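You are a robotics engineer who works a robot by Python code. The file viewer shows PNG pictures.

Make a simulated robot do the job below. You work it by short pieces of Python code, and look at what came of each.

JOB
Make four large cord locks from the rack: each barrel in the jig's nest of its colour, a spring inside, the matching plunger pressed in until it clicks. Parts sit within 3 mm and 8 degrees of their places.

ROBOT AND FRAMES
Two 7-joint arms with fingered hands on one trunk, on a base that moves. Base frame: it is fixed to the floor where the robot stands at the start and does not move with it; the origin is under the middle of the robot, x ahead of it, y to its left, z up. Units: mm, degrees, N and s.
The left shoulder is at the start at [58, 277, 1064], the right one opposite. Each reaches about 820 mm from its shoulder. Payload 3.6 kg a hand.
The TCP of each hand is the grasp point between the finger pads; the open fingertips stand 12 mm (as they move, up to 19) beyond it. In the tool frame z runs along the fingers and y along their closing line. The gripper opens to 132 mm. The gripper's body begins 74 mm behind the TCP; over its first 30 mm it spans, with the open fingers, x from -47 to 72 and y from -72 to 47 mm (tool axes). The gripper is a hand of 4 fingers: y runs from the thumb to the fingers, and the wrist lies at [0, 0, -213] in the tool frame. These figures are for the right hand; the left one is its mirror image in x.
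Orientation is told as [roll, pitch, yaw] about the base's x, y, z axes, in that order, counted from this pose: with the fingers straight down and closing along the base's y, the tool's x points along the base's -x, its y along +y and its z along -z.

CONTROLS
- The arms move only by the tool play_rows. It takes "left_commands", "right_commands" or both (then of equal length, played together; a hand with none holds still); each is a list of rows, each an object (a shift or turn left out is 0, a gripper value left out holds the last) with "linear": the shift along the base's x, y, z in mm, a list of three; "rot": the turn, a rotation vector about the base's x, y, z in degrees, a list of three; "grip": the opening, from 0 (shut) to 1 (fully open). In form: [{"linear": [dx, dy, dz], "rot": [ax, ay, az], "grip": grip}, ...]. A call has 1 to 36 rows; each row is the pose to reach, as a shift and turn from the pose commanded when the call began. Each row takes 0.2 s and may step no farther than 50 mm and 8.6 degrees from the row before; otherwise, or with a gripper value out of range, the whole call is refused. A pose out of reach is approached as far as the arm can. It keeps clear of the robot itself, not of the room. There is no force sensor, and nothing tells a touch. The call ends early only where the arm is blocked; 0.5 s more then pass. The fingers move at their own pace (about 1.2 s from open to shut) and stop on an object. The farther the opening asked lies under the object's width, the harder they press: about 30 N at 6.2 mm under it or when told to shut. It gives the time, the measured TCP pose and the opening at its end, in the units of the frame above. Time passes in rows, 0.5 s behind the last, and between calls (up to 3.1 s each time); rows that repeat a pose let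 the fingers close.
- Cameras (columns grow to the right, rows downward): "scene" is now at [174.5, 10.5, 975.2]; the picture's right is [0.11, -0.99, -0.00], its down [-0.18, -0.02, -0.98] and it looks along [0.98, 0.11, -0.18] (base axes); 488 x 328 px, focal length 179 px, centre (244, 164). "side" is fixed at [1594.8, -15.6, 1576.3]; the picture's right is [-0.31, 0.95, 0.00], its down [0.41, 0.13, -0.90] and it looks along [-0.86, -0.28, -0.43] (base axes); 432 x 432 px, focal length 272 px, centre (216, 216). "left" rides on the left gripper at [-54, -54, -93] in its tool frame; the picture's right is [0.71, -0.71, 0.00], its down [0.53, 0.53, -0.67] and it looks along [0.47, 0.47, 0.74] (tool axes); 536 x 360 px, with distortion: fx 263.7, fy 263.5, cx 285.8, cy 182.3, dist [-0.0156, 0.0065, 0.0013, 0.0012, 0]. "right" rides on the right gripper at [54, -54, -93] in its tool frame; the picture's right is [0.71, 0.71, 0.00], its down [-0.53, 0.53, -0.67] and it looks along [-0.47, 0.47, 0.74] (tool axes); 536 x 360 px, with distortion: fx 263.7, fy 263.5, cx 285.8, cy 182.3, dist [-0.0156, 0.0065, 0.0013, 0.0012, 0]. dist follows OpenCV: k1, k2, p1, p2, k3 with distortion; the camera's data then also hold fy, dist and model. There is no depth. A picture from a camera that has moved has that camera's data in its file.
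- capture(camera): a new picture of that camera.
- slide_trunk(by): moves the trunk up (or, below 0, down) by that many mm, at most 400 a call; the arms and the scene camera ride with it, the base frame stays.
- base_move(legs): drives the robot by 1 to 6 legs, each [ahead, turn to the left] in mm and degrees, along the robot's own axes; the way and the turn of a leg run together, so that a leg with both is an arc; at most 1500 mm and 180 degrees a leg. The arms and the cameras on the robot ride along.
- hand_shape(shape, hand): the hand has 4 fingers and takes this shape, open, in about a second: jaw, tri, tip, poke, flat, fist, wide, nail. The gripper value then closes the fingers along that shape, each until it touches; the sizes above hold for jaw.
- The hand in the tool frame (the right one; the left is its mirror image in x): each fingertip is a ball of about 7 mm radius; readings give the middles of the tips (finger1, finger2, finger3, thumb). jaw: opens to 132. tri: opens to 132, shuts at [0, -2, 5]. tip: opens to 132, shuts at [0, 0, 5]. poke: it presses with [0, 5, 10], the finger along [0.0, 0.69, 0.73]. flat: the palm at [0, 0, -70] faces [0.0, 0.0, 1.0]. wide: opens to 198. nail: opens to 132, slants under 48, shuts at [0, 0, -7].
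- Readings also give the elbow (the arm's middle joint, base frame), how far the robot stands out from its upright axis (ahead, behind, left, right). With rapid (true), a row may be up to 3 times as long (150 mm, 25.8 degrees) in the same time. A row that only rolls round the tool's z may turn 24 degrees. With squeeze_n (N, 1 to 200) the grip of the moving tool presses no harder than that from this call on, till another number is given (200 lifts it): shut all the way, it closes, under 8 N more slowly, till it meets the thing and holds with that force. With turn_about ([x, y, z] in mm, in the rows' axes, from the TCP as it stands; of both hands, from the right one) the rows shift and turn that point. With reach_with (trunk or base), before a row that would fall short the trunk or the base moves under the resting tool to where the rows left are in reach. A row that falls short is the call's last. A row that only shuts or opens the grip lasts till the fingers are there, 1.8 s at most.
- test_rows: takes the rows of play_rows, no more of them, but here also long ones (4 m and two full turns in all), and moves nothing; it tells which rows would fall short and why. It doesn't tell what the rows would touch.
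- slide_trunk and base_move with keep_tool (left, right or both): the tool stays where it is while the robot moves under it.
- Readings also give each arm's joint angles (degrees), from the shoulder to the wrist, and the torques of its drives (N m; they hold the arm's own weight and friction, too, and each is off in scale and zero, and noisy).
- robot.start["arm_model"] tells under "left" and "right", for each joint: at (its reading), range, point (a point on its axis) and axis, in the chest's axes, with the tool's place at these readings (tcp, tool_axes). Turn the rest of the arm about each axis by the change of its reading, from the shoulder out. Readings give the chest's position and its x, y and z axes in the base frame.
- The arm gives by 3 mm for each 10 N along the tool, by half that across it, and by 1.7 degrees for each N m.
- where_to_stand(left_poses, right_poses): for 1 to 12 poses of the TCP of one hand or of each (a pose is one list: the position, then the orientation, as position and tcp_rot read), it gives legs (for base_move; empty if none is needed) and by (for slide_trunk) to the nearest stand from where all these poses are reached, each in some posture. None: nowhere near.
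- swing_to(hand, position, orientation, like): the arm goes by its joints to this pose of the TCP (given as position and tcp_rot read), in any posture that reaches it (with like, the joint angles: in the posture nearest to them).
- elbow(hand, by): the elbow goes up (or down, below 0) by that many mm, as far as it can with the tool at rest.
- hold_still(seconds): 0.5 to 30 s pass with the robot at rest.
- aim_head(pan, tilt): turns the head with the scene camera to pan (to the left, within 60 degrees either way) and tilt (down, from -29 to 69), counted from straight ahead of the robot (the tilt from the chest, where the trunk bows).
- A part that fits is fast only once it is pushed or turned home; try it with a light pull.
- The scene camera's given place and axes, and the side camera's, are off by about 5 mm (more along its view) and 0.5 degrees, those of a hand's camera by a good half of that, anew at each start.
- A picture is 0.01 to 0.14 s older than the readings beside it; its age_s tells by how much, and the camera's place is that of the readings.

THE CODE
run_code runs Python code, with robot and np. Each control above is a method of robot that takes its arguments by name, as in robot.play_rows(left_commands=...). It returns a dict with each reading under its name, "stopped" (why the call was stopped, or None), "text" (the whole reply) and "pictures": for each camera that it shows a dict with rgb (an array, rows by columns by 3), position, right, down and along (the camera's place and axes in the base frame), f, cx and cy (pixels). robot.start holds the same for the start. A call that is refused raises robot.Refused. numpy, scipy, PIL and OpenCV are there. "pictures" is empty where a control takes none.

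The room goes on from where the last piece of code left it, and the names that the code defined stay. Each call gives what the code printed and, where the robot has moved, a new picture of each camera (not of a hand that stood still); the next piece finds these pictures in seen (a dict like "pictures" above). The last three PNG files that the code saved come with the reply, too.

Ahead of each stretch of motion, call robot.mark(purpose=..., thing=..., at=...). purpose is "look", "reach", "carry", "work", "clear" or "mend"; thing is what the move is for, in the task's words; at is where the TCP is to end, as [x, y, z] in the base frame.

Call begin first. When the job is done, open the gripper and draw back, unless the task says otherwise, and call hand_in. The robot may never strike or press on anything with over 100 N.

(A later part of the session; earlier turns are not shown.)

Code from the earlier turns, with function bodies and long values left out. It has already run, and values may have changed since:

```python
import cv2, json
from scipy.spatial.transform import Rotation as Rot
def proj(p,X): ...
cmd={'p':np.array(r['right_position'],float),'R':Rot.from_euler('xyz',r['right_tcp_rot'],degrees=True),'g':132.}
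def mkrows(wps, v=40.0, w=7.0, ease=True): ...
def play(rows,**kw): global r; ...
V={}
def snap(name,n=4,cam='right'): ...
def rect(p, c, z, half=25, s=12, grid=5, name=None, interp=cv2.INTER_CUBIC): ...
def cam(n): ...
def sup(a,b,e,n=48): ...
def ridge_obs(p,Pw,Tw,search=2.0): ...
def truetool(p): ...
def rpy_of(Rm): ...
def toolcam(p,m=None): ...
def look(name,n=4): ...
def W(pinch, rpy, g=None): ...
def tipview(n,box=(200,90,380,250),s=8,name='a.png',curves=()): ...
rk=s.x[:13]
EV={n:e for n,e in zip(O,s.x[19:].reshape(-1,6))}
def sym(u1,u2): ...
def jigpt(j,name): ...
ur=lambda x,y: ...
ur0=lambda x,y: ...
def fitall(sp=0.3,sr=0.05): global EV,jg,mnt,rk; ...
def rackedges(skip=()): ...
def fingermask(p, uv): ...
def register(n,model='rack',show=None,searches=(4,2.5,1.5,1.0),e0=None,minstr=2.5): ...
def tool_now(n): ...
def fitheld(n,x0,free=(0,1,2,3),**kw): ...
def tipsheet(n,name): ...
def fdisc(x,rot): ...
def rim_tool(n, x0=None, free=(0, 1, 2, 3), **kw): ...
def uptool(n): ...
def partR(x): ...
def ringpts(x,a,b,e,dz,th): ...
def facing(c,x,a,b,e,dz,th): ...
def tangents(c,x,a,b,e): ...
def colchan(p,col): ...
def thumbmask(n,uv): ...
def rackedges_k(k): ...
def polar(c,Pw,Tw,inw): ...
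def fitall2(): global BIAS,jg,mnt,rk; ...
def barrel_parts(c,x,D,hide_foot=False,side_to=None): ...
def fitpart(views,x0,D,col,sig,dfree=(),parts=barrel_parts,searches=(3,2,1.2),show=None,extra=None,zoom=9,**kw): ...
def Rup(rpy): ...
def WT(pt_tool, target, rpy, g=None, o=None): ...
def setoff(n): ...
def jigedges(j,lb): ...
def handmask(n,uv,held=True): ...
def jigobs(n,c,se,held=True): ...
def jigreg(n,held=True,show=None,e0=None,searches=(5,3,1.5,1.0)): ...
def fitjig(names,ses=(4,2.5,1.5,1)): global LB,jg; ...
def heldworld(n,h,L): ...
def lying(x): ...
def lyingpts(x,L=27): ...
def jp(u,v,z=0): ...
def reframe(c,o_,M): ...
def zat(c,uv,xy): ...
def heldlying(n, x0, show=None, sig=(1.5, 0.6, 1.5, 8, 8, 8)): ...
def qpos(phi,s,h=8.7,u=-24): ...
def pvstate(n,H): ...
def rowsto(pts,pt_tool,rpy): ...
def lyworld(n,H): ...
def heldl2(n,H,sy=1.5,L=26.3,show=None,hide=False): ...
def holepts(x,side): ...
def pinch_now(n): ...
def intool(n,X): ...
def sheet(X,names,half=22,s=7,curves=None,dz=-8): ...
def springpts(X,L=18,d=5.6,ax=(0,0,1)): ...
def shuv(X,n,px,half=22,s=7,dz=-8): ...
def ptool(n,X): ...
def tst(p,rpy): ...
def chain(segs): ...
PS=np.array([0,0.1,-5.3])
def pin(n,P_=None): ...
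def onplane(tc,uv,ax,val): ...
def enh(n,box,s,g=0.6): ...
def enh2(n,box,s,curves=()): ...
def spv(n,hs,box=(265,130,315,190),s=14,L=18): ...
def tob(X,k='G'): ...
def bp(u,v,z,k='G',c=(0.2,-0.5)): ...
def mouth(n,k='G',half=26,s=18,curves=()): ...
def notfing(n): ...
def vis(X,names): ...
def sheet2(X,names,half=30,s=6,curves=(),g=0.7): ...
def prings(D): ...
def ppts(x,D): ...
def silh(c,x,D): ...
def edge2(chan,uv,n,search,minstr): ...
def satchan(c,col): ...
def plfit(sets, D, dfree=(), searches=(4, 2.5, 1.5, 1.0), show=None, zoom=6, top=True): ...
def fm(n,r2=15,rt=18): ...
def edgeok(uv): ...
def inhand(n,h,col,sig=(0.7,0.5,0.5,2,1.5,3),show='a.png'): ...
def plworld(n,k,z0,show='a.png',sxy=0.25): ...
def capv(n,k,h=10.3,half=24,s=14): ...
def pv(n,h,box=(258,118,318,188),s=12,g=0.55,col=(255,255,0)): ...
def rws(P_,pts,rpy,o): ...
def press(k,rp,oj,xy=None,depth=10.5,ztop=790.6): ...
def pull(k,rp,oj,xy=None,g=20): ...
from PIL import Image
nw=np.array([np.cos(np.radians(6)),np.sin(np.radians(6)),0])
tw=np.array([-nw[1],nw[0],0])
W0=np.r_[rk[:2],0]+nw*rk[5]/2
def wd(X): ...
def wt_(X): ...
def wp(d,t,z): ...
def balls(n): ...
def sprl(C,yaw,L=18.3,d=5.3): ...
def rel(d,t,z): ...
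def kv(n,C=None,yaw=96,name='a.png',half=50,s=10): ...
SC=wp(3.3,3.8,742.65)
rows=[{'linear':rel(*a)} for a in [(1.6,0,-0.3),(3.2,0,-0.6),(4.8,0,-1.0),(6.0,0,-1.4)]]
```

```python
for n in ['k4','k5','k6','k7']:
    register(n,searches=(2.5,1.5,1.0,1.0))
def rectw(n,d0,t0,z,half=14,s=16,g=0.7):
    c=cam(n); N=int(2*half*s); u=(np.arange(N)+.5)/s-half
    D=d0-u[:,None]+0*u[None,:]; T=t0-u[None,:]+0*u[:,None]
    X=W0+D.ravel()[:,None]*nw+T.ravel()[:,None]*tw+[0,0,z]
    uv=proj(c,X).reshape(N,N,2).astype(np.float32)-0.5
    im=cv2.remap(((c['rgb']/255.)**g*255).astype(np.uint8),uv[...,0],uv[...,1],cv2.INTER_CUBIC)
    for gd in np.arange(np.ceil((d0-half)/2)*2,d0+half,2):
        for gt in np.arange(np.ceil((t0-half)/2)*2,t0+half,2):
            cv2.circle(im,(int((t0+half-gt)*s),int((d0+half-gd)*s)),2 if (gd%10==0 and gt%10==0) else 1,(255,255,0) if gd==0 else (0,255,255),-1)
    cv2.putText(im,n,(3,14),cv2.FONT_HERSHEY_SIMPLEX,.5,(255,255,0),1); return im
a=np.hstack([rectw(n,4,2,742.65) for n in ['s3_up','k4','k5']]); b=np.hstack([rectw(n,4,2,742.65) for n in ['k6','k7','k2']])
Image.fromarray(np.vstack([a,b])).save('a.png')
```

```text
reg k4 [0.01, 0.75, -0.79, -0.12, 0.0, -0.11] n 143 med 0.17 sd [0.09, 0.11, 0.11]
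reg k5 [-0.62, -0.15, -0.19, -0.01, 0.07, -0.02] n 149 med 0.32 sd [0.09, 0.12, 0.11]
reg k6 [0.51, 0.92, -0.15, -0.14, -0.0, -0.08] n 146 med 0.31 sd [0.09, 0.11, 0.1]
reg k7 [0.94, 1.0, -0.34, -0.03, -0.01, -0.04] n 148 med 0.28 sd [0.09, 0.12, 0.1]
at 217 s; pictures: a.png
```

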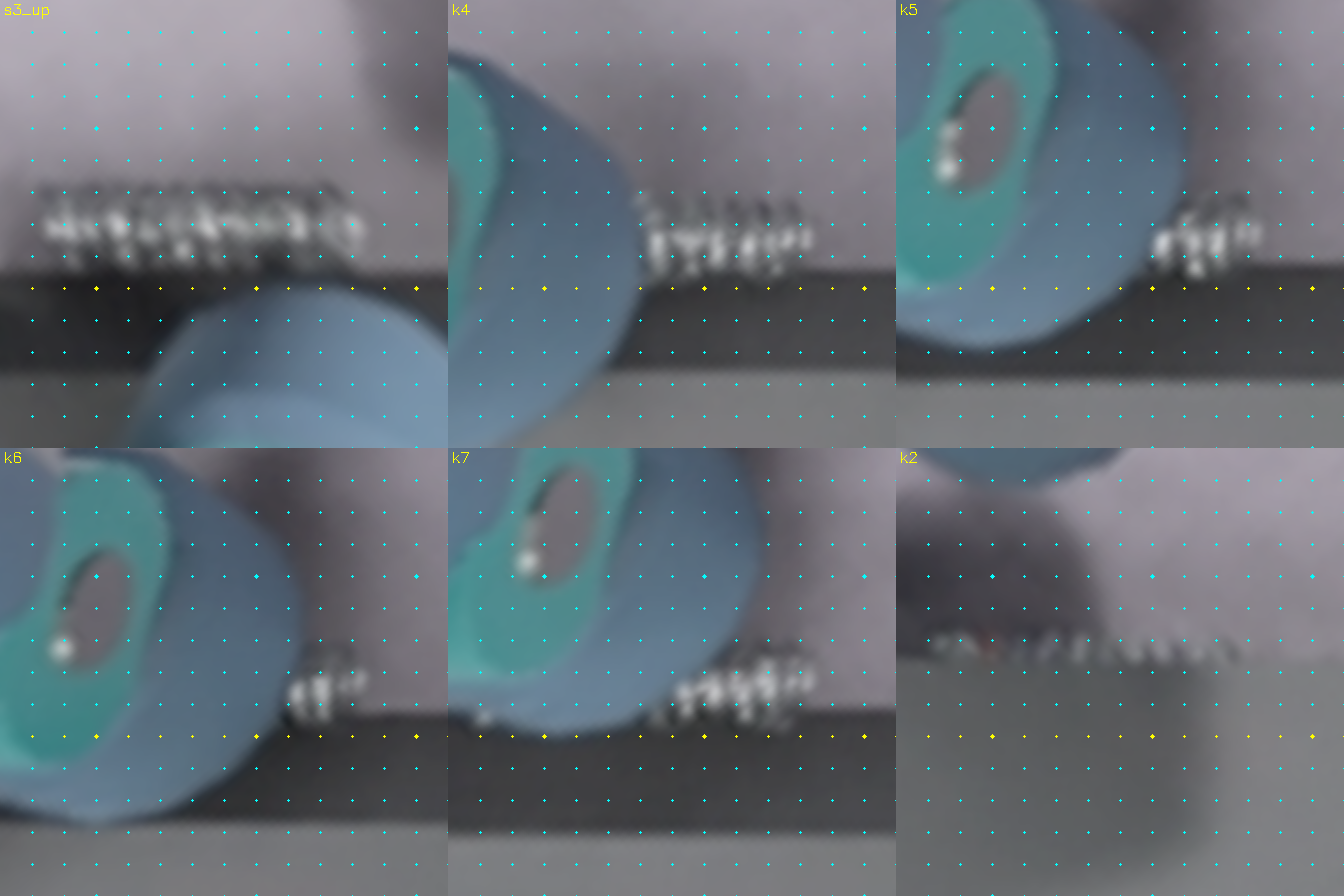

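```python
robot.mark(purpose='mend',thing='spring',at=[694,125,760])
rpS=[13.5,0,96]; PT=np.array([0,-31.8,-5.3]); oR=np.array([0.0,-0.4,0.8])
pts=[wp(12,-3,749.6),wp(11.5,-12,749.6),wp(9.5,-17.5,749.0),wp(7.2,-18,748.2),wp(6.6,-16,747.8),wp(6.6,-12,747.8),wp(6.6,-6,747.8),wp(6.6,1,747.8),wp(6.6,7,747.8)]
rows=rws(PT,pts,rpS,oR)
play(rows)
SC=wp(2.8,7+6.5+9.15,742.65)
kv('k8')
```

```text
108 t 219.1 cmd [695.4 126.1 761.2] [13.5  0.  96. ] got [695.1, 125.0, 761.5] [13.7, 0.0, 95.9] w 51.5 tips [[94.5, 0.1, -8.1], [0.0, 32.6, 5.0], [-95.7, 0.2, -8.8], [-0.7, -32.2, 4.8]] q [63.4, 68.0, -65.1, 77.0, 100.2, -84.2, -112.7] tq [17.24, 8.44, 5.28, 0.41, 0.07, -0.07, 0.04]
k8 true tcp [695.87, 125.99, 761.6] [13.6, -0.0, 95.9] off [-0.48, 0.13, -0.42] [0.01, -0.1, 0.1]
reg k8 [-0.11, 0.36, -0.66, -0.04, 0.06, -0.05] n 139 med 0.28 sd [0.09, 0.12, 0.1]
off [-0.37, -0.23, 0.24]
[663.1 123.  763.7] d -55.6 t 6.9
[725.7 130.2 748.7] d 7.4 t 7.4
at 219 s; pictures: scene, right, side, a.png
```

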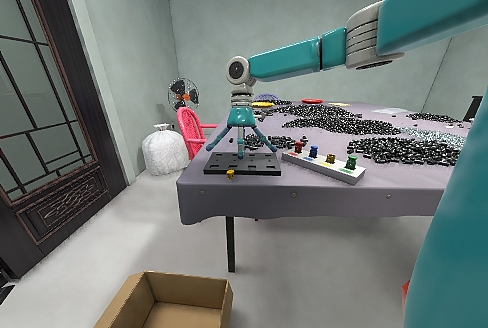

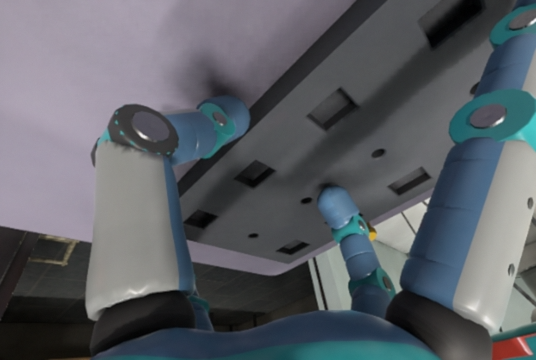

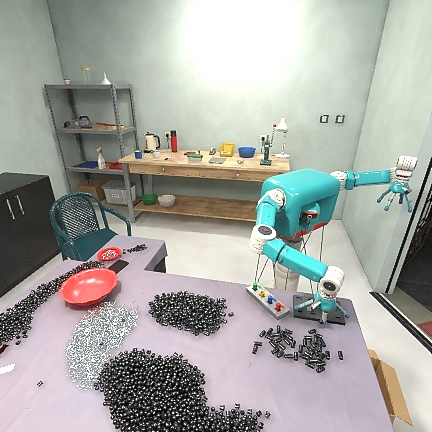

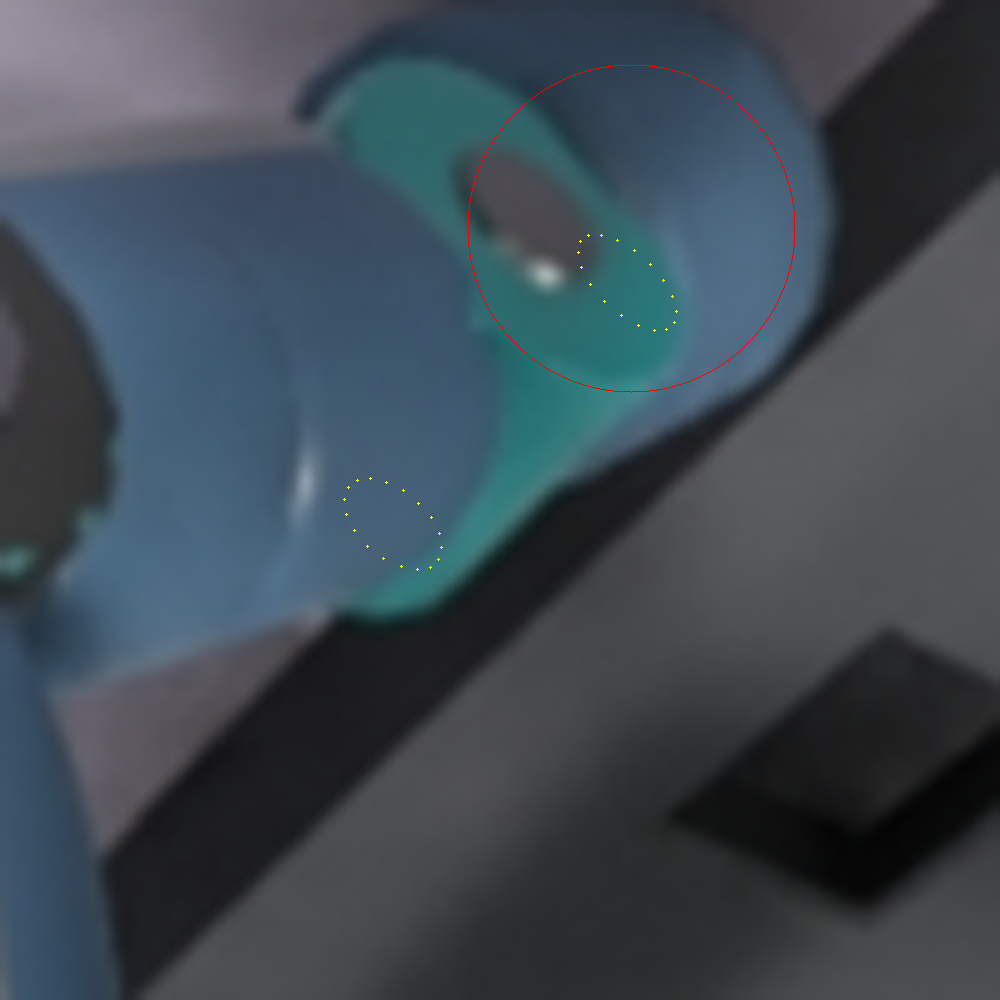

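```python
pd_=snap('sd_r',8,'side'); Image.fromarray(pd_['rgb'][295:345,300:360]).resize((1200,1000),Image.BICUBIC).save('a.png')
Image.fromarray(rectw('k8',0,15,742.65,half=40,s=12,g=0.55)).save('b.png')
ims=[rect(cam(n),[700,200],740,half=100,s=3.5,grid=10) for n in ('k8','k2')]
Image.fromarray(np.hstack(ims)).save('c.png')
```

```text
at 219 s; pictures: a.png, b.png, c.png
```

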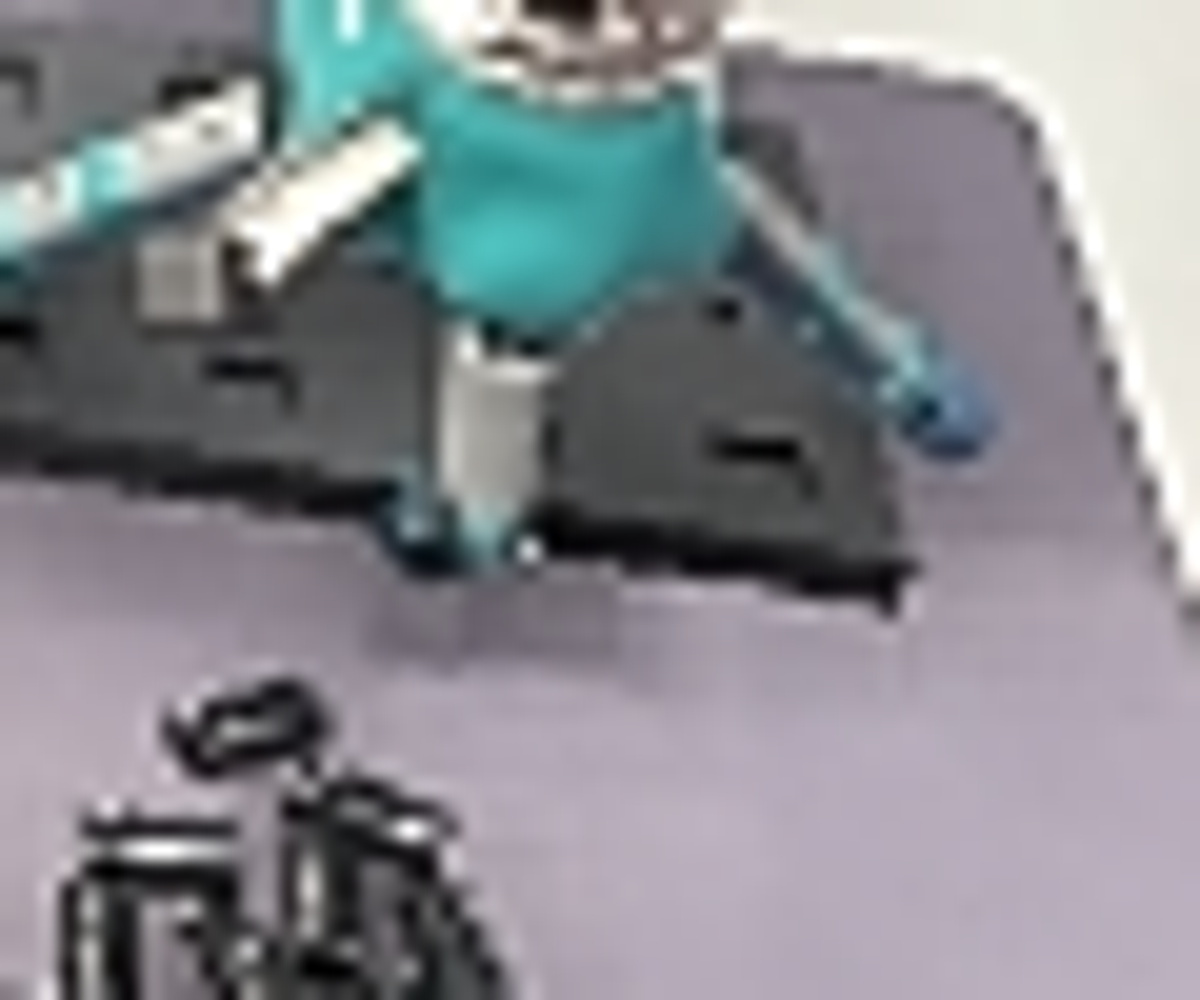

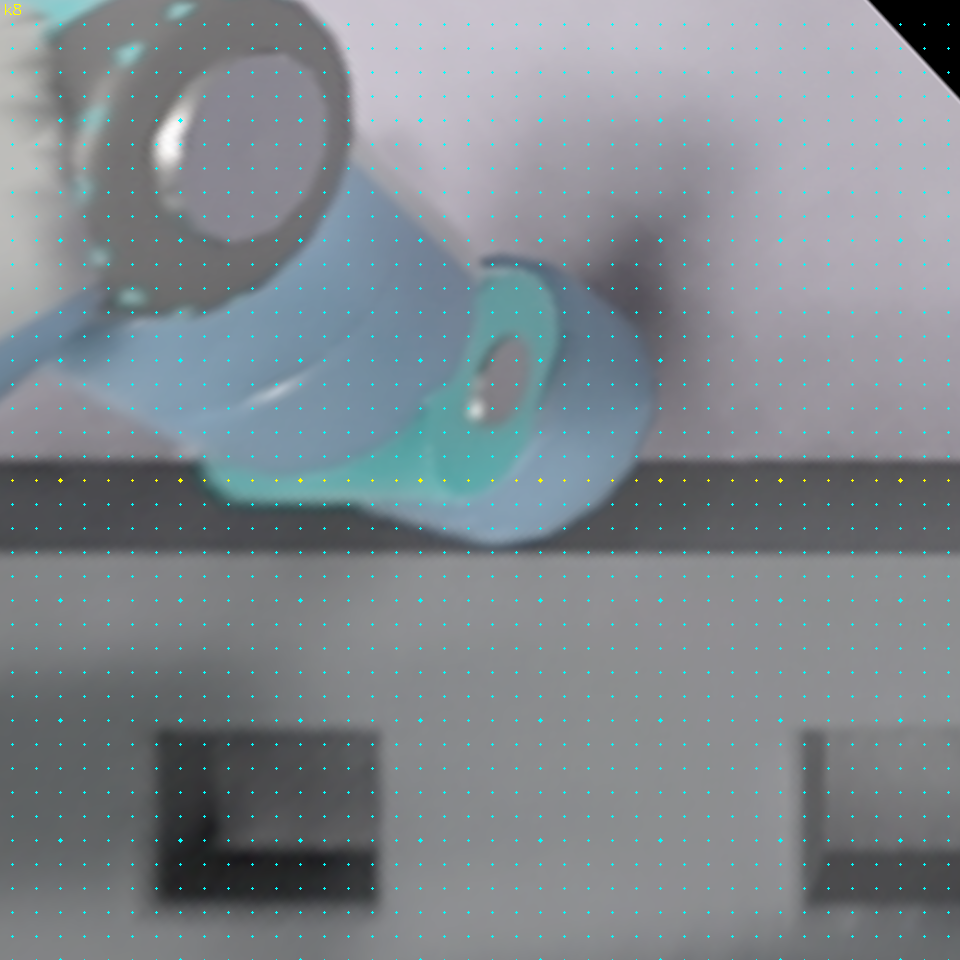

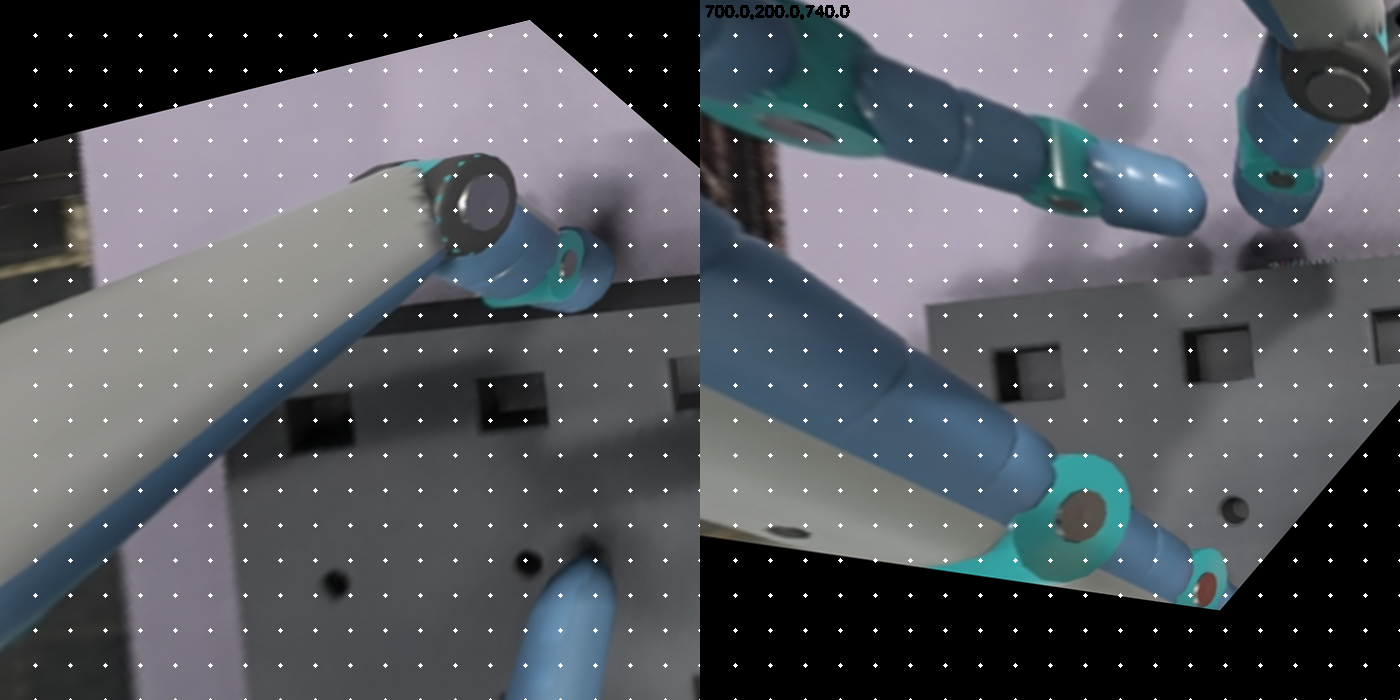

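```python
robot.mark(purpose='mend',thing='spring',at=[708,232,772])
oR=np.array([-0.3,-0.2,0.4])
ts_=[11,16,22,29,37,45,53,61,68,74,79,83,86,88]
pts=[wp(6.8,t,747.9) for t in ts_]+[wp(7.3,87.5,749.5),wp(9,87,755)]
rows=rws(PT,pts,rpS,oR)
c0=dict(cmd); cmd['p']=cmd['p']+rows[-1]['linear']
rr=mkrows([WT(PS,wp(-12,96,769),[8,0,97],36,o=oR),WT(PS,wp(3,110,766),[0,0,100],20,o=oR)],v=10,w=5)
for q in rr: q['linear']=(np.array(q['linear'])+rows[-1]['linear']).tolist()
cmd.update(c0)
for q in rr:
    R_=Rot.from_rotvec(np.radians(q['rot']))*cmd['R']; p=cmd['p']+q['linear']; h=q['grip']*66+7
    print(np.round(p+R_.apply([0,-h,-5.3]),1),np.round(p+R_.apply([0,h,-5.3]),1))
play(rows+rr)
```

```text
[719.4 211.7 759.1] [660.9 205.4 771.7]
[720.8 216.8 764.7] [669.  210.7 773.2]
[722.5 222.3 766.8] [677.  216.3 771.9]
[724.6 228.1 767.6] [685.1 222.1 769.8]
[726.2 232.3 767.1] [690.8 226.4 767.8]
[727.1 234.5 766.4] [693.6 228.6 766.4]
109 t 224.7 cmd [710.4 231.5 771.7] [  0.   0. 100.] got [709.5, 230.7, 773.2] [0.3, 0.1, 100.0] w 18.1 tips [[95.4, 0.4, -9.0], [0.4, 14.7, 4.6], [-95.9, -0.1, -9.0], [0.4, -15.6, 5.1]] q [73.5, 52.8, -68.6, 63.8, 86.7, -83.0, -111.3] tq [20.33, 6.7, 4.82, 0.09, -0.16, 0.04, 0.05]
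at 225 s; pictures: scene, right, side
```

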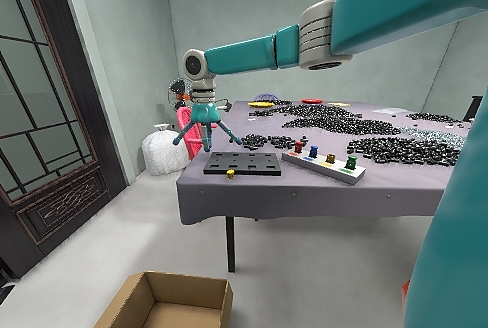

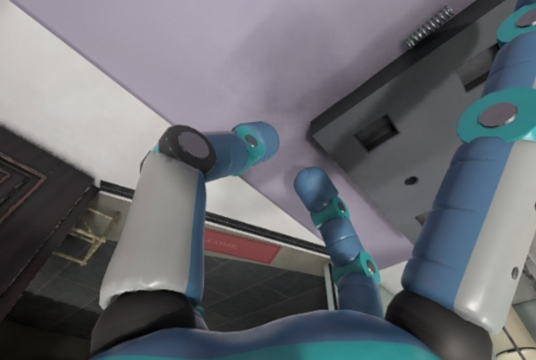

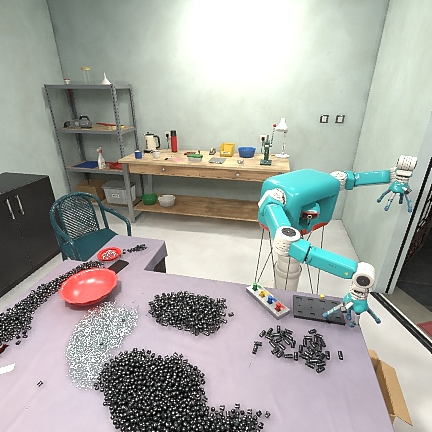

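```python
look('k9'); register('k9',show='b.png'); setoff('k9')
Image.fromarray(rectw('k9',3,108,742.65,half=30,s=16,g=0.7)).save('a.png')
```

```text
k9 true tcp [710.06, 231.03, 771.26] [0.23, 0.06, 99.91] off [0.3, 0.47, 0.44] [0.1, -0.21, 0.09]
reg k9 [1.56, 0.16, 1.6, -0.0, 0.01, -0.01] n 29 med 0.17 sd [0.42, 0.2, 0.55]
off [-1.26, 0.31, -1.16]
at 225 s; pictures: b.png, a.png
```

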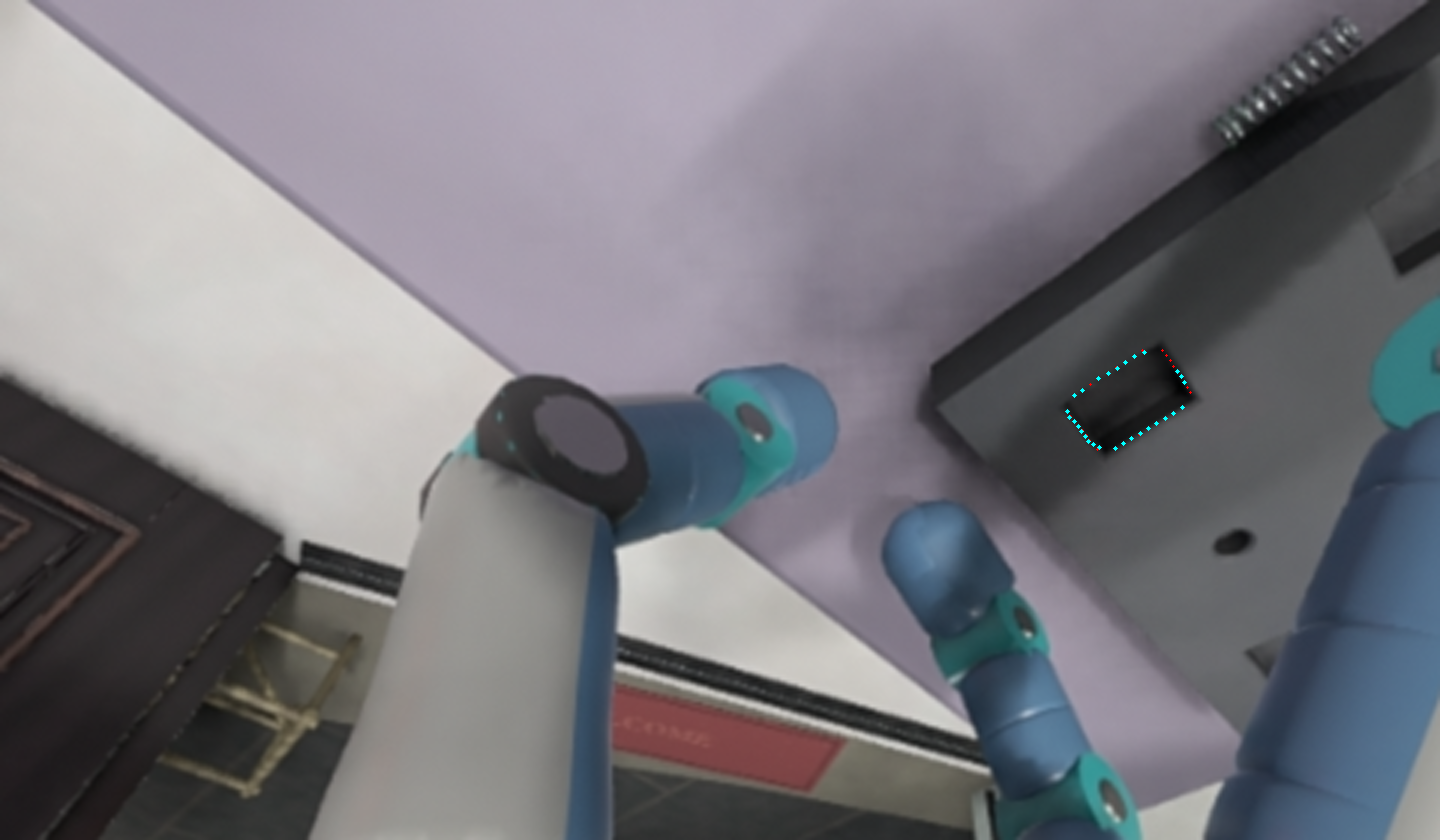

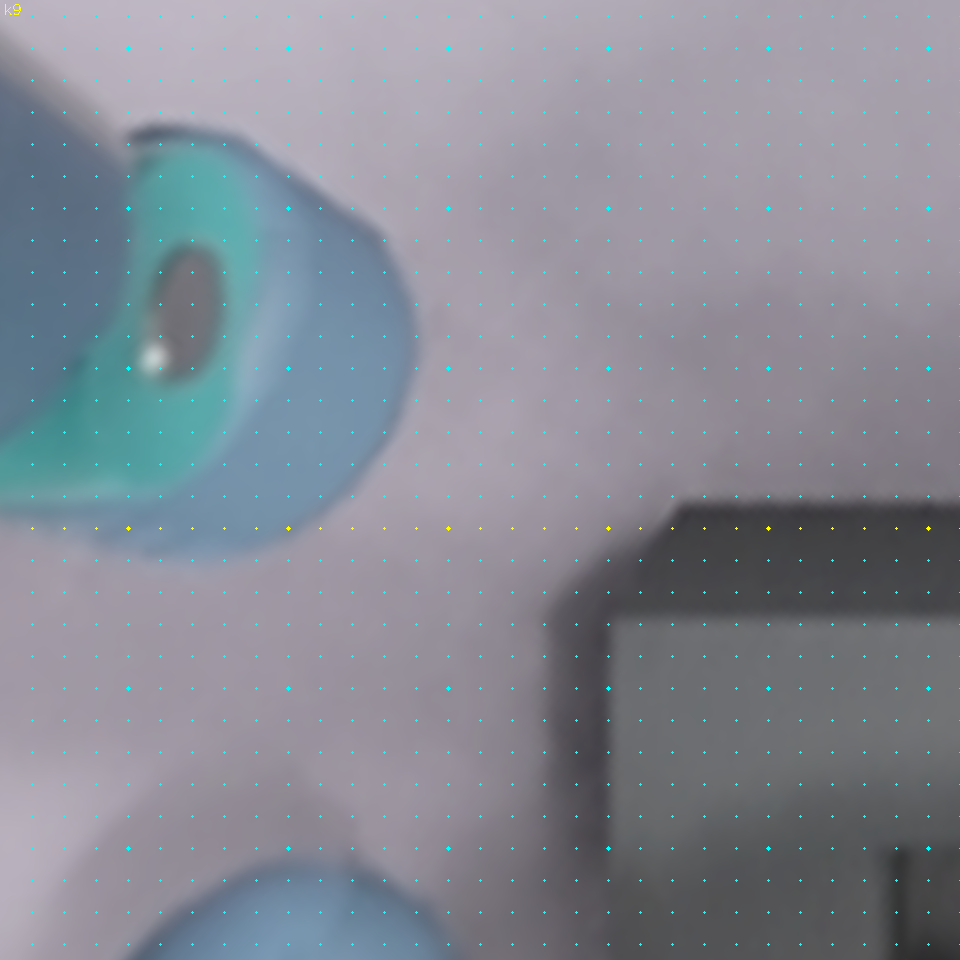

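```python
Image.fromarray(rectw('k9',3,42,742.65,half=22,s=22,g=0.7)).save('a.png')
Image.fromarray(V['k9']['rgb'][0:70,390:480]).resize((1260,980),Image.BICUBIC).save('b.png')
print(V['k9']['read'])
```

```text
{'right_position': [709.5, 230.7, 773.2], 'right_tcp_rot': [0.3, 0.1, 100.0], 'right_gripper_width': 18.1, 'right_shape': 'tip', 'right_fingertips': [[95.4, 0.4, -9.0], [0.4, 14.7, 4.6], [-95.9, -0.1, -9.0], [0.4, -15.6, 5.1]], 'right_joint angles': [73.5, 52.8, -68.6, 63.8, 86.7, -83.0, -111.3], 'right_joint torques': [20.33, 6.7, 4.82, 0.09, -0.16, 0.04, 0.05], 'right_elbow': [622.4, -43.2, 1023.9]}
at 225 s; pictures: a.png, b.png
```

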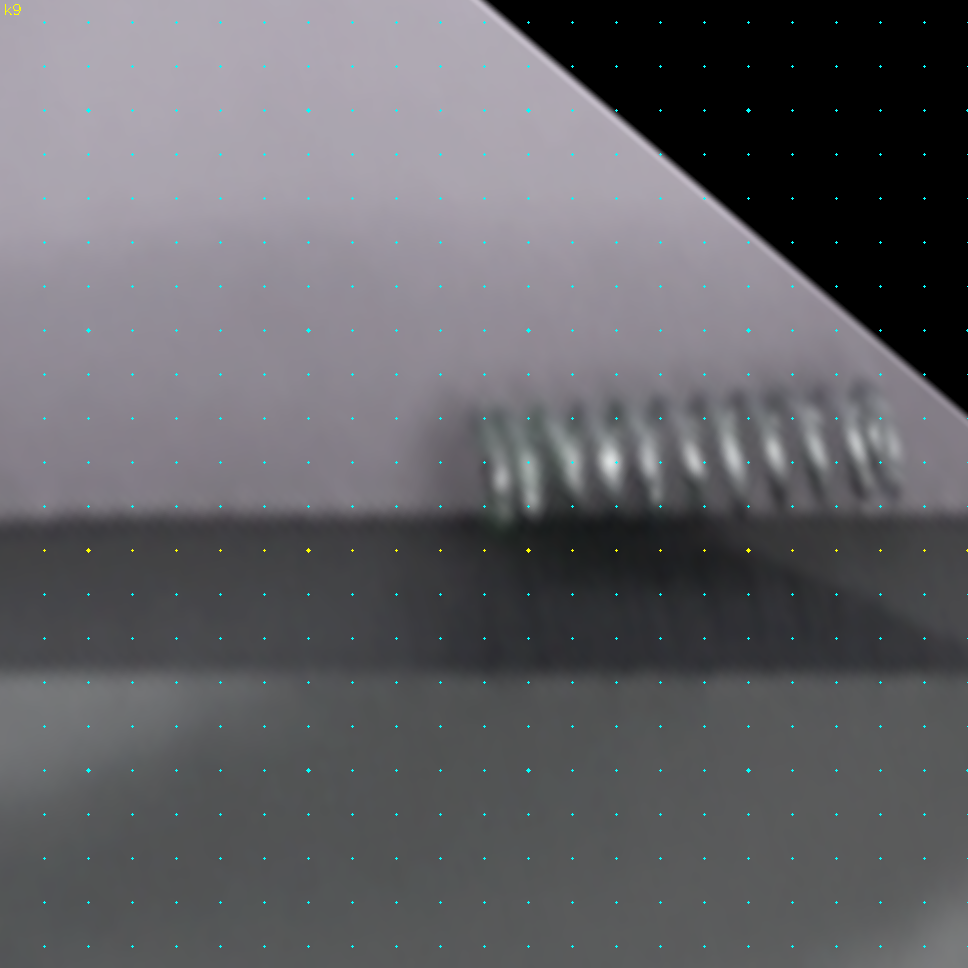

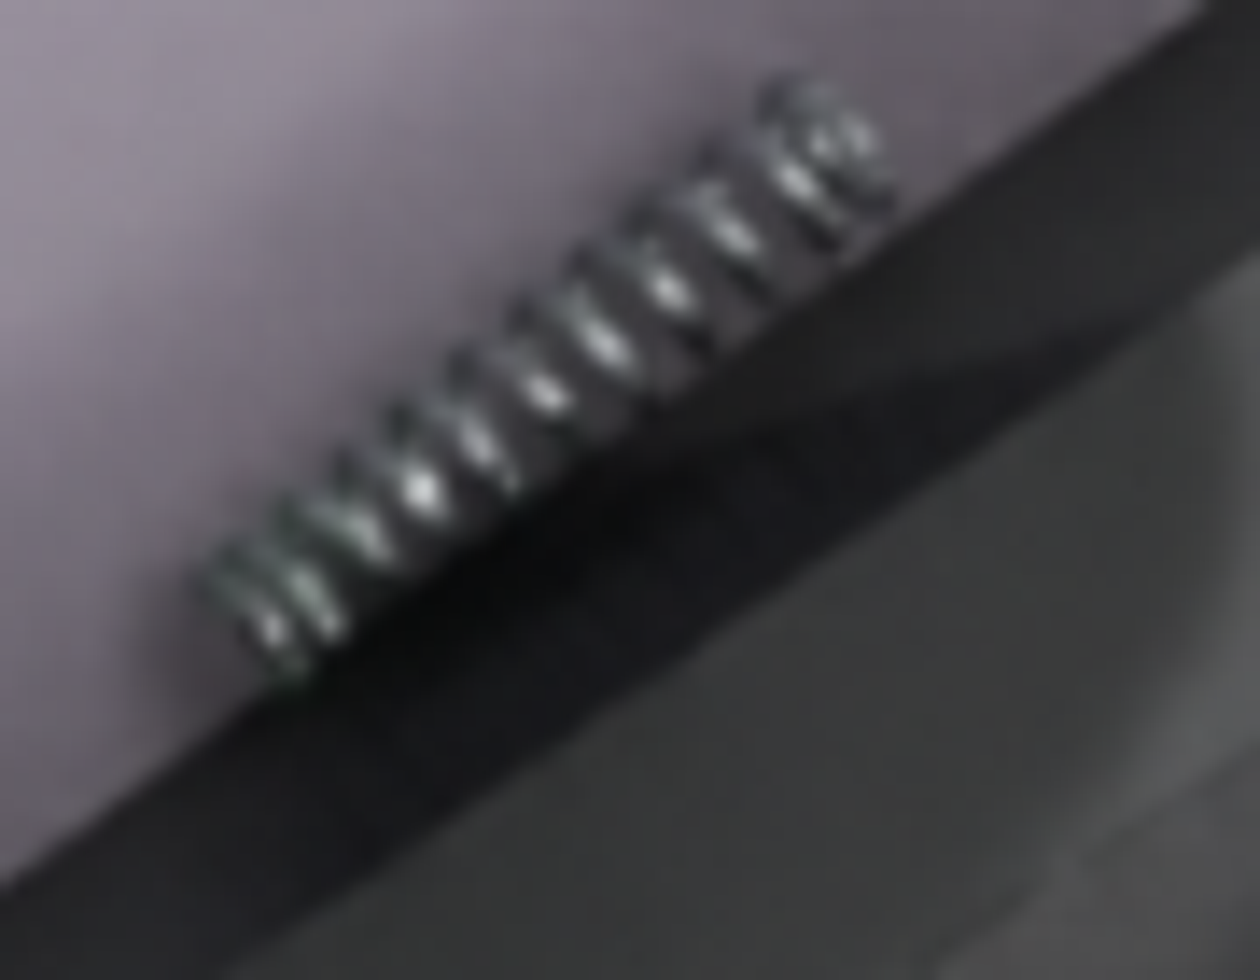

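```python
def rackall():
    P1,T1=rackedges(); P2=[];T2=[]
    hl,hw=rk[4]/2,rk[5]/2
    for t in np.arange(-hl+2,hl-1,2.5):
        P2.append(wp(0,t,753));T2.append(tw)
    for d in np.arange(-2*hw+2,-1,2.5):
        P2+= [wp(d,hl,753),wp(d,-hl,753)]; T2+=[nw,nw]
    return np.vstack([P1,P2]),np.vstack([T1,T2]),None
e9=EV['k9'].copy(); register('k9',model=rackall,searches=(2,1.5,1,1),e0=e9,show='b.png'); setoff('k9')
robot.mark(purpose='mend',thing='spring',at=[695,131,760])
rpS=[14.5,0,96]; PT=np.array([0,-31.8,-5.3]); oR=np.array([-0.3,-0.2,0.4])
rows=chain([([WT(PS,wp(-8,70,772),[7,0,98],40,o=oR),WT(PT,wp(8.5,18,759),rpS,50,o=oR),WT(PT,wp(7.5,11,753),rpS,50,o=oR)],16,5),([WT(PT,wp(6.6,10,746.2),rpS,50,o=oR)],3,5)])
print(len(rows)); play(rows)
```

```text
reg k9 [0.37, 0.22, -0.41, -0.02, 0.0, 0.08] n 94 med 0.17 sd [0.19, 0.18, 0.29]
off [-0.08, 0.25, 0.85]
14
110 t 228.0 cmd [695.  129.3 759.7] [14.5  0.  96. ] got [697.0, 127.9, 760.7] [14.3, 0.0, 95.8] w 50.2 tips [[96.5, 0.0, -10.9], [0.6, 31.6, 5.0], [-96.1, 0.0, -10.5], [-0.7, -30.9, 5.1]] q [63.3, 67.1, -64.8, 75.3, 100.4, -84.7, -113.4] tq [17.35, 6.71, 4.67, -0.25, 0.11, -0.01, 0.03]
at 228 s; pictures: scene, right, side, b.png
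```

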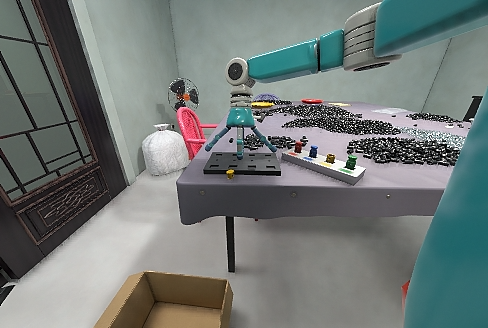

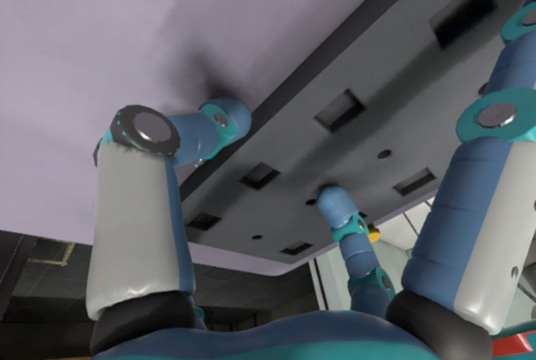

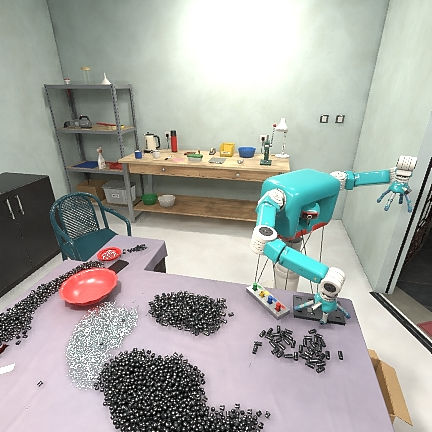

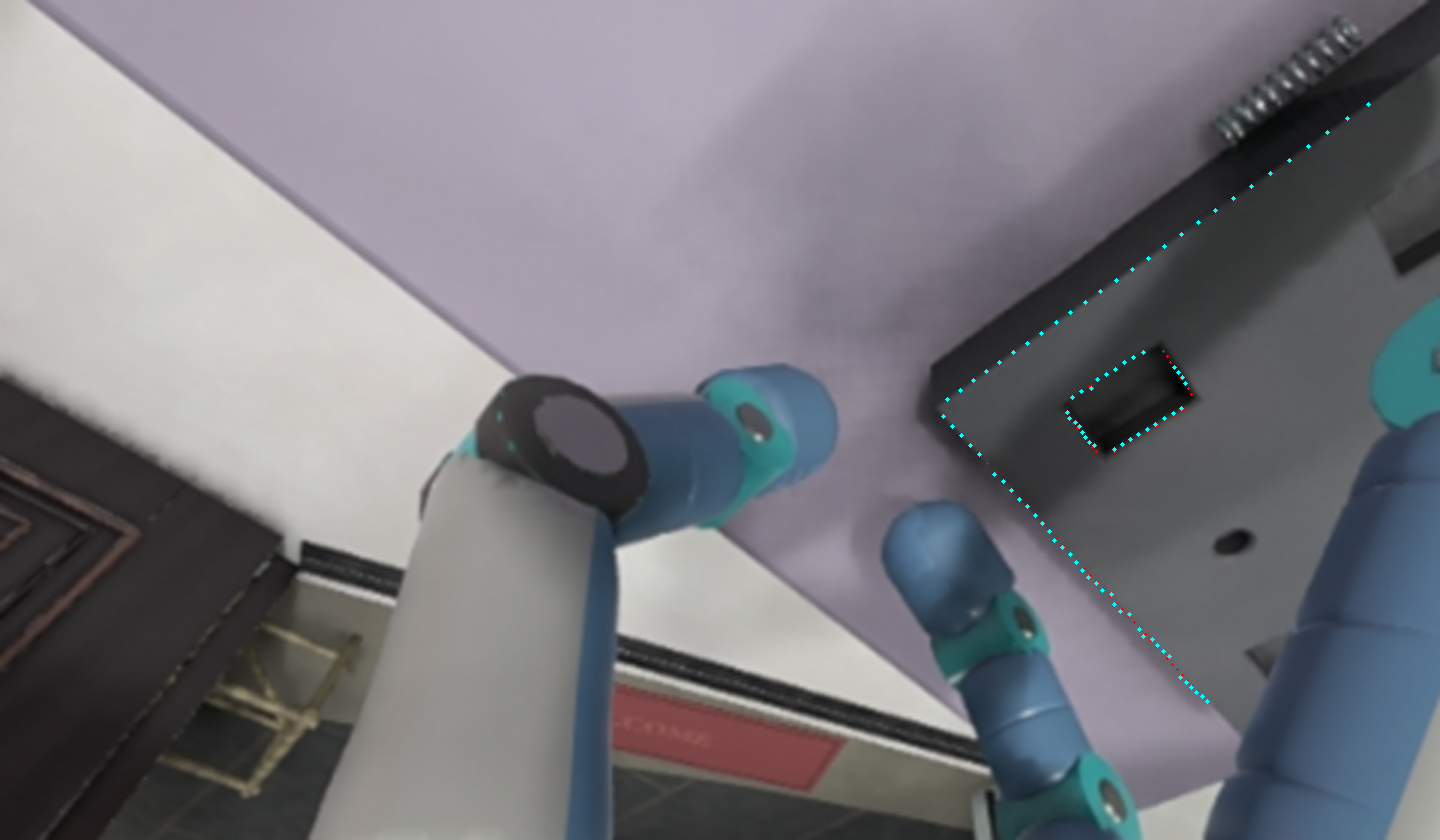

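```python
def kv(n,C=None,yaw=96,name='a.png',half=50,s=10):
    look(n); register(n); register(n,model=rackall,searches=(1.5,1,1),e0=EV[n]); setoff(n)
    for b in balls(n)[1::2]: print(np.round(b,1),'d',round(wd(b),1),'t',round(wt_(b),1))
    C=SC if C is None else C; u=proj(cam(n),C)[0].astype(int); x0=max(u[0]-half,0); y0=max(u[1]-half+10,0)
    tipview(n,(x0,y0,x0+2*half,y0+2*half),s,name=name,curves=[(sprl(C,yaw),(255,255,0))])
SC=wp(4.2,32.6,742.65)
kv('ka',yaw=100); print(np.round(pin('ka',PT),1), wd(pin('ka',PT)))
```

```text
ka true tcp [695.29, 129.07, 758.21] [14.21, -0.02, 95.72] off [-0.29, 0.26, 1.48] [-0.05, 0.29, 0.28]
reg ka [1.46, -0.65, 0.42, 0.05, 0.04, 0.04] n 137 med 0.28 sd [0.09, 0.12, 0.1]
reg ka [0.93, -0.33, 0.06, -0.04, -0.08, 0.04] n 191 med 0.14 sd [0.07, 0.09, 0.14]
off [-1.22, 0.59, 1.43]
[664.6 125.  761.2] d -53.9 t 8.7
[724.7 132.3 745.7] d 6.7 t 9.7
[725.6 131.7 745.3] 7.4996794912898235
at 228 s; pictures: a.png
```

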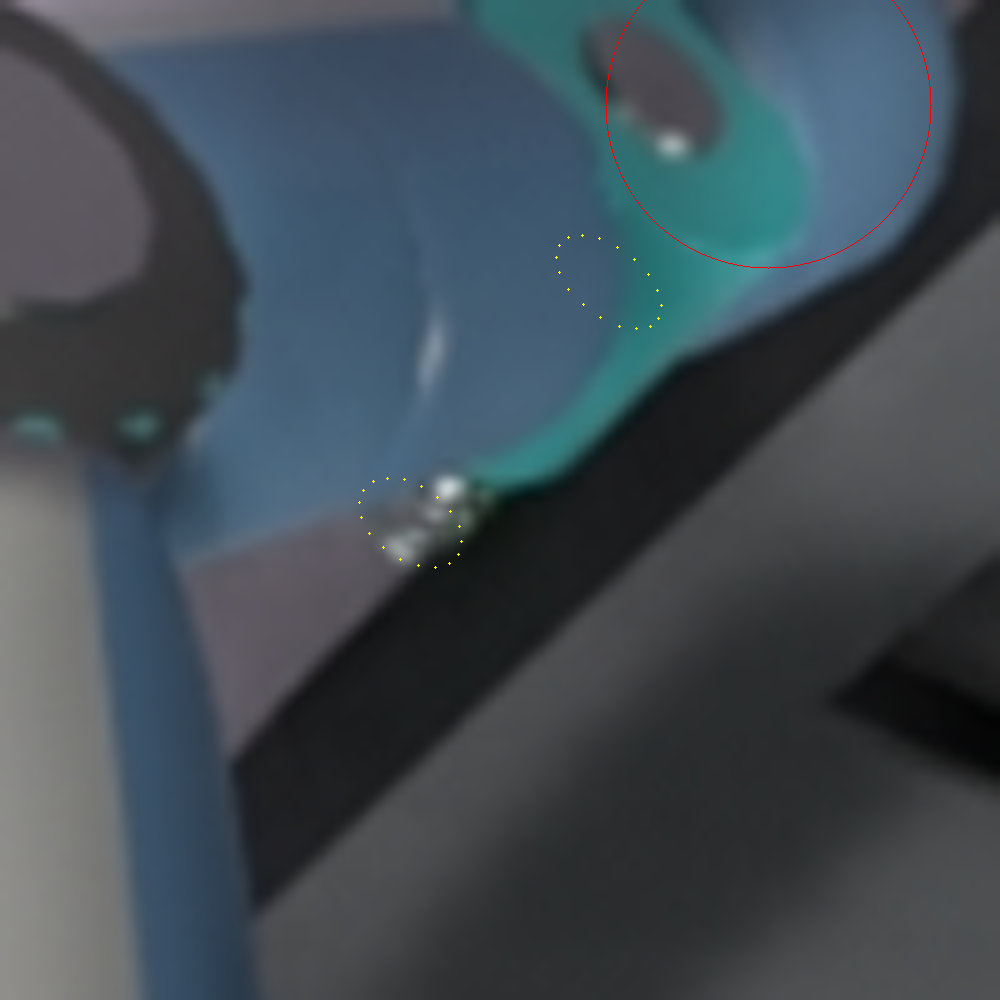

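```python
robot.mark(purpose='mend',thing='spring',at=[690,175,760])
rows=[{'linear':rel(0.2,t,0.3)} for t in (3,6,9,13,18,24,30,36,41,44)]
play(rows)
SC=wp(4.2,54+7+9.15,742.65)
kv('kb',yaw=100); Image.fromarray(rectw('kb',3,60,742.65,half=40,s=12,g=0.6)).save('a.png')
```

```text
111 t 230.5 cmd [690.6 173.1 760. ] [14.5  0.  96. ] got [691.5, 172.0, 761.5] [14.3, 0.1, 95.8] w 49.4 tips [[96.5, 0.0, -10.9], [0.6, 31.6, 5.0], [-96.1, 0.0, -10.5], [-0.7, -30.9, 5.1]] q [67.1, 59.4, -65.2, 67.0, 98.9, -86.8, -113.3] tq [18.15, 6.79, 4.87, 0.14, 0.02, 0.12, -0.06]
kb true tcp [692.0, 171.55, 760.27] [14.27, 0.0, 95.85] off [-1.4, 1.57, -0.28] [-0.02, 0.23, 0.15]
reg kb [-0.11, 0.98, -0.71, -0.07, 0.06, -0.1] n 108 med 0.29 sd [0.1, 0.13, 0.11]
reg kb [-0.86, 1.42, -1.48, -0.13, -0.03, -0.06] n 158 med 0.11 sd [0.07, 0.1, 0.15]
off [-0.54, 0.15, 1.2]
[659.5 169.1 761.7] d -54.3 t 53.1
[719.6 176.6 746.2] d 6.2 t 54.3
at 231 s; pictures: scene, right, side, a.png
```

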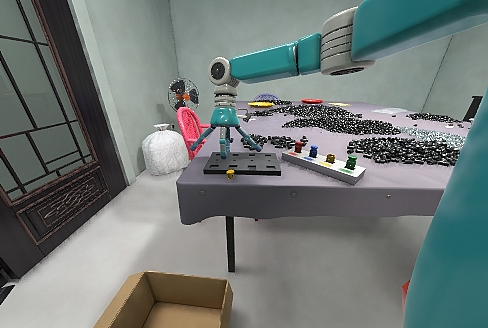

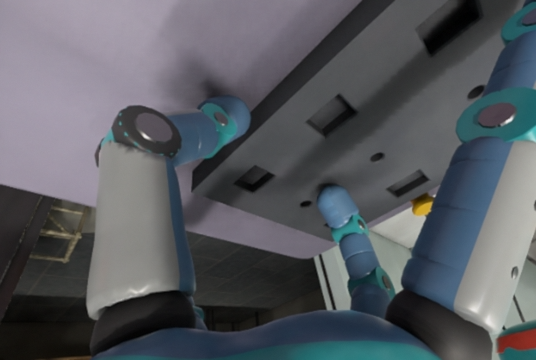

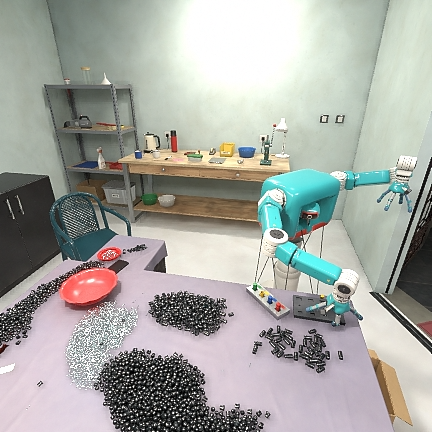

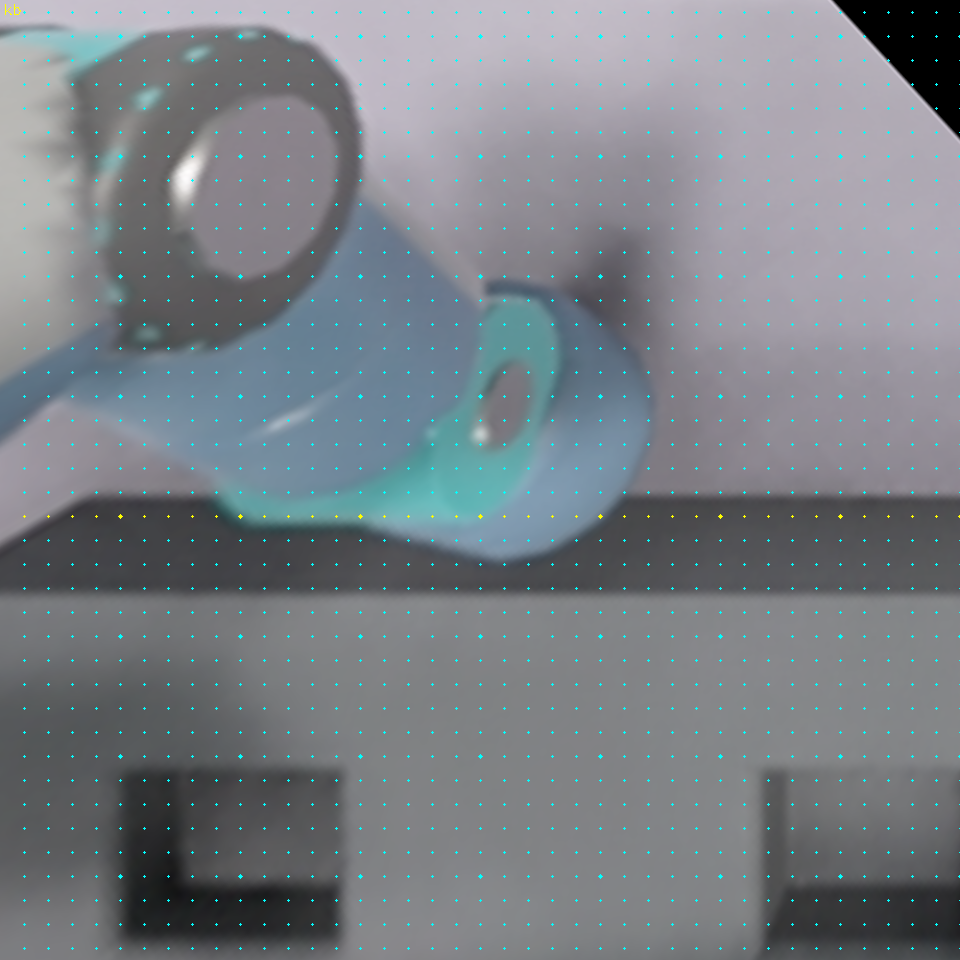

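```python
robot.mark(purpose='mend',thing='spring',at=[709,232,772])
rows=[{'linear':rel(0.1,t,0.0)} for t in (3,8,14,20,26,31,35,38)]+[{'linear':rel(0.5,37,1.5)},{'linear':rel(2,36.5,8)}]
c0=dict(cmd); cmd['p']=cmd['p']+rows[-1]['linear']
oR=np.array([-0.1,0.2,0.8])
rr=mkrows([WT(PS,wp(-12,98,768),[8,0,97],36,o=oR),WT(PS,wp(2,111,763),[0,0,100],20,o=oR)],v=10,w=5)
for q in rr: q['linear']=(np.array(q['linear'])+rows[-1]['linear']).tolist()
cmd.update(c0)
for q in rr:
    R_=Rot.from_rotvec(np.radians(q['rot']))*cmd['R']; p=cmd['p']+q['linear']; h=q['grip']*66+7
    print(np.round(p+R_.apply([0,-h,-5.3]),1),np.round(p+R_.apply([0,h,-5.3]),1))
play(rows+rr)
```

```text
[719.1 214.8 758.7] [660.8 208.5 771.9]
[720.8 219.4 764.2] [669.  213.3 772.7]
[722.5 224.4 766.2] [677.  218.4 771.1]
[724.2 229.7 766.3] [684.8 223.8 768.4]
[725.5 233.7 765. ] [690.1 227.8 765.6]
[726.2 235.7 763.8] [692.7 229.8 763.8]
112 t 234.2 cmd [709.5 232.8 769.1] [  0.   0. 100.] got [709.5, 232.3, 768.6] [0.1, 0.1, 100.1] w 22.4 tips [[92.8, 0.4, -6.3], [0.4, 14.3, 3.0], [-92.6, -0.1, -5.9], [-0.5, -13.8, 4.3]] q [74.6, 53.0, -71.0, 63.9, 88.0, -81.7, -111.2] tq [21.16, 7.05, 5.05, 0.18, -0.08, -0.06, 0.05]
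at 234 s; pictures: scene, right, side
```

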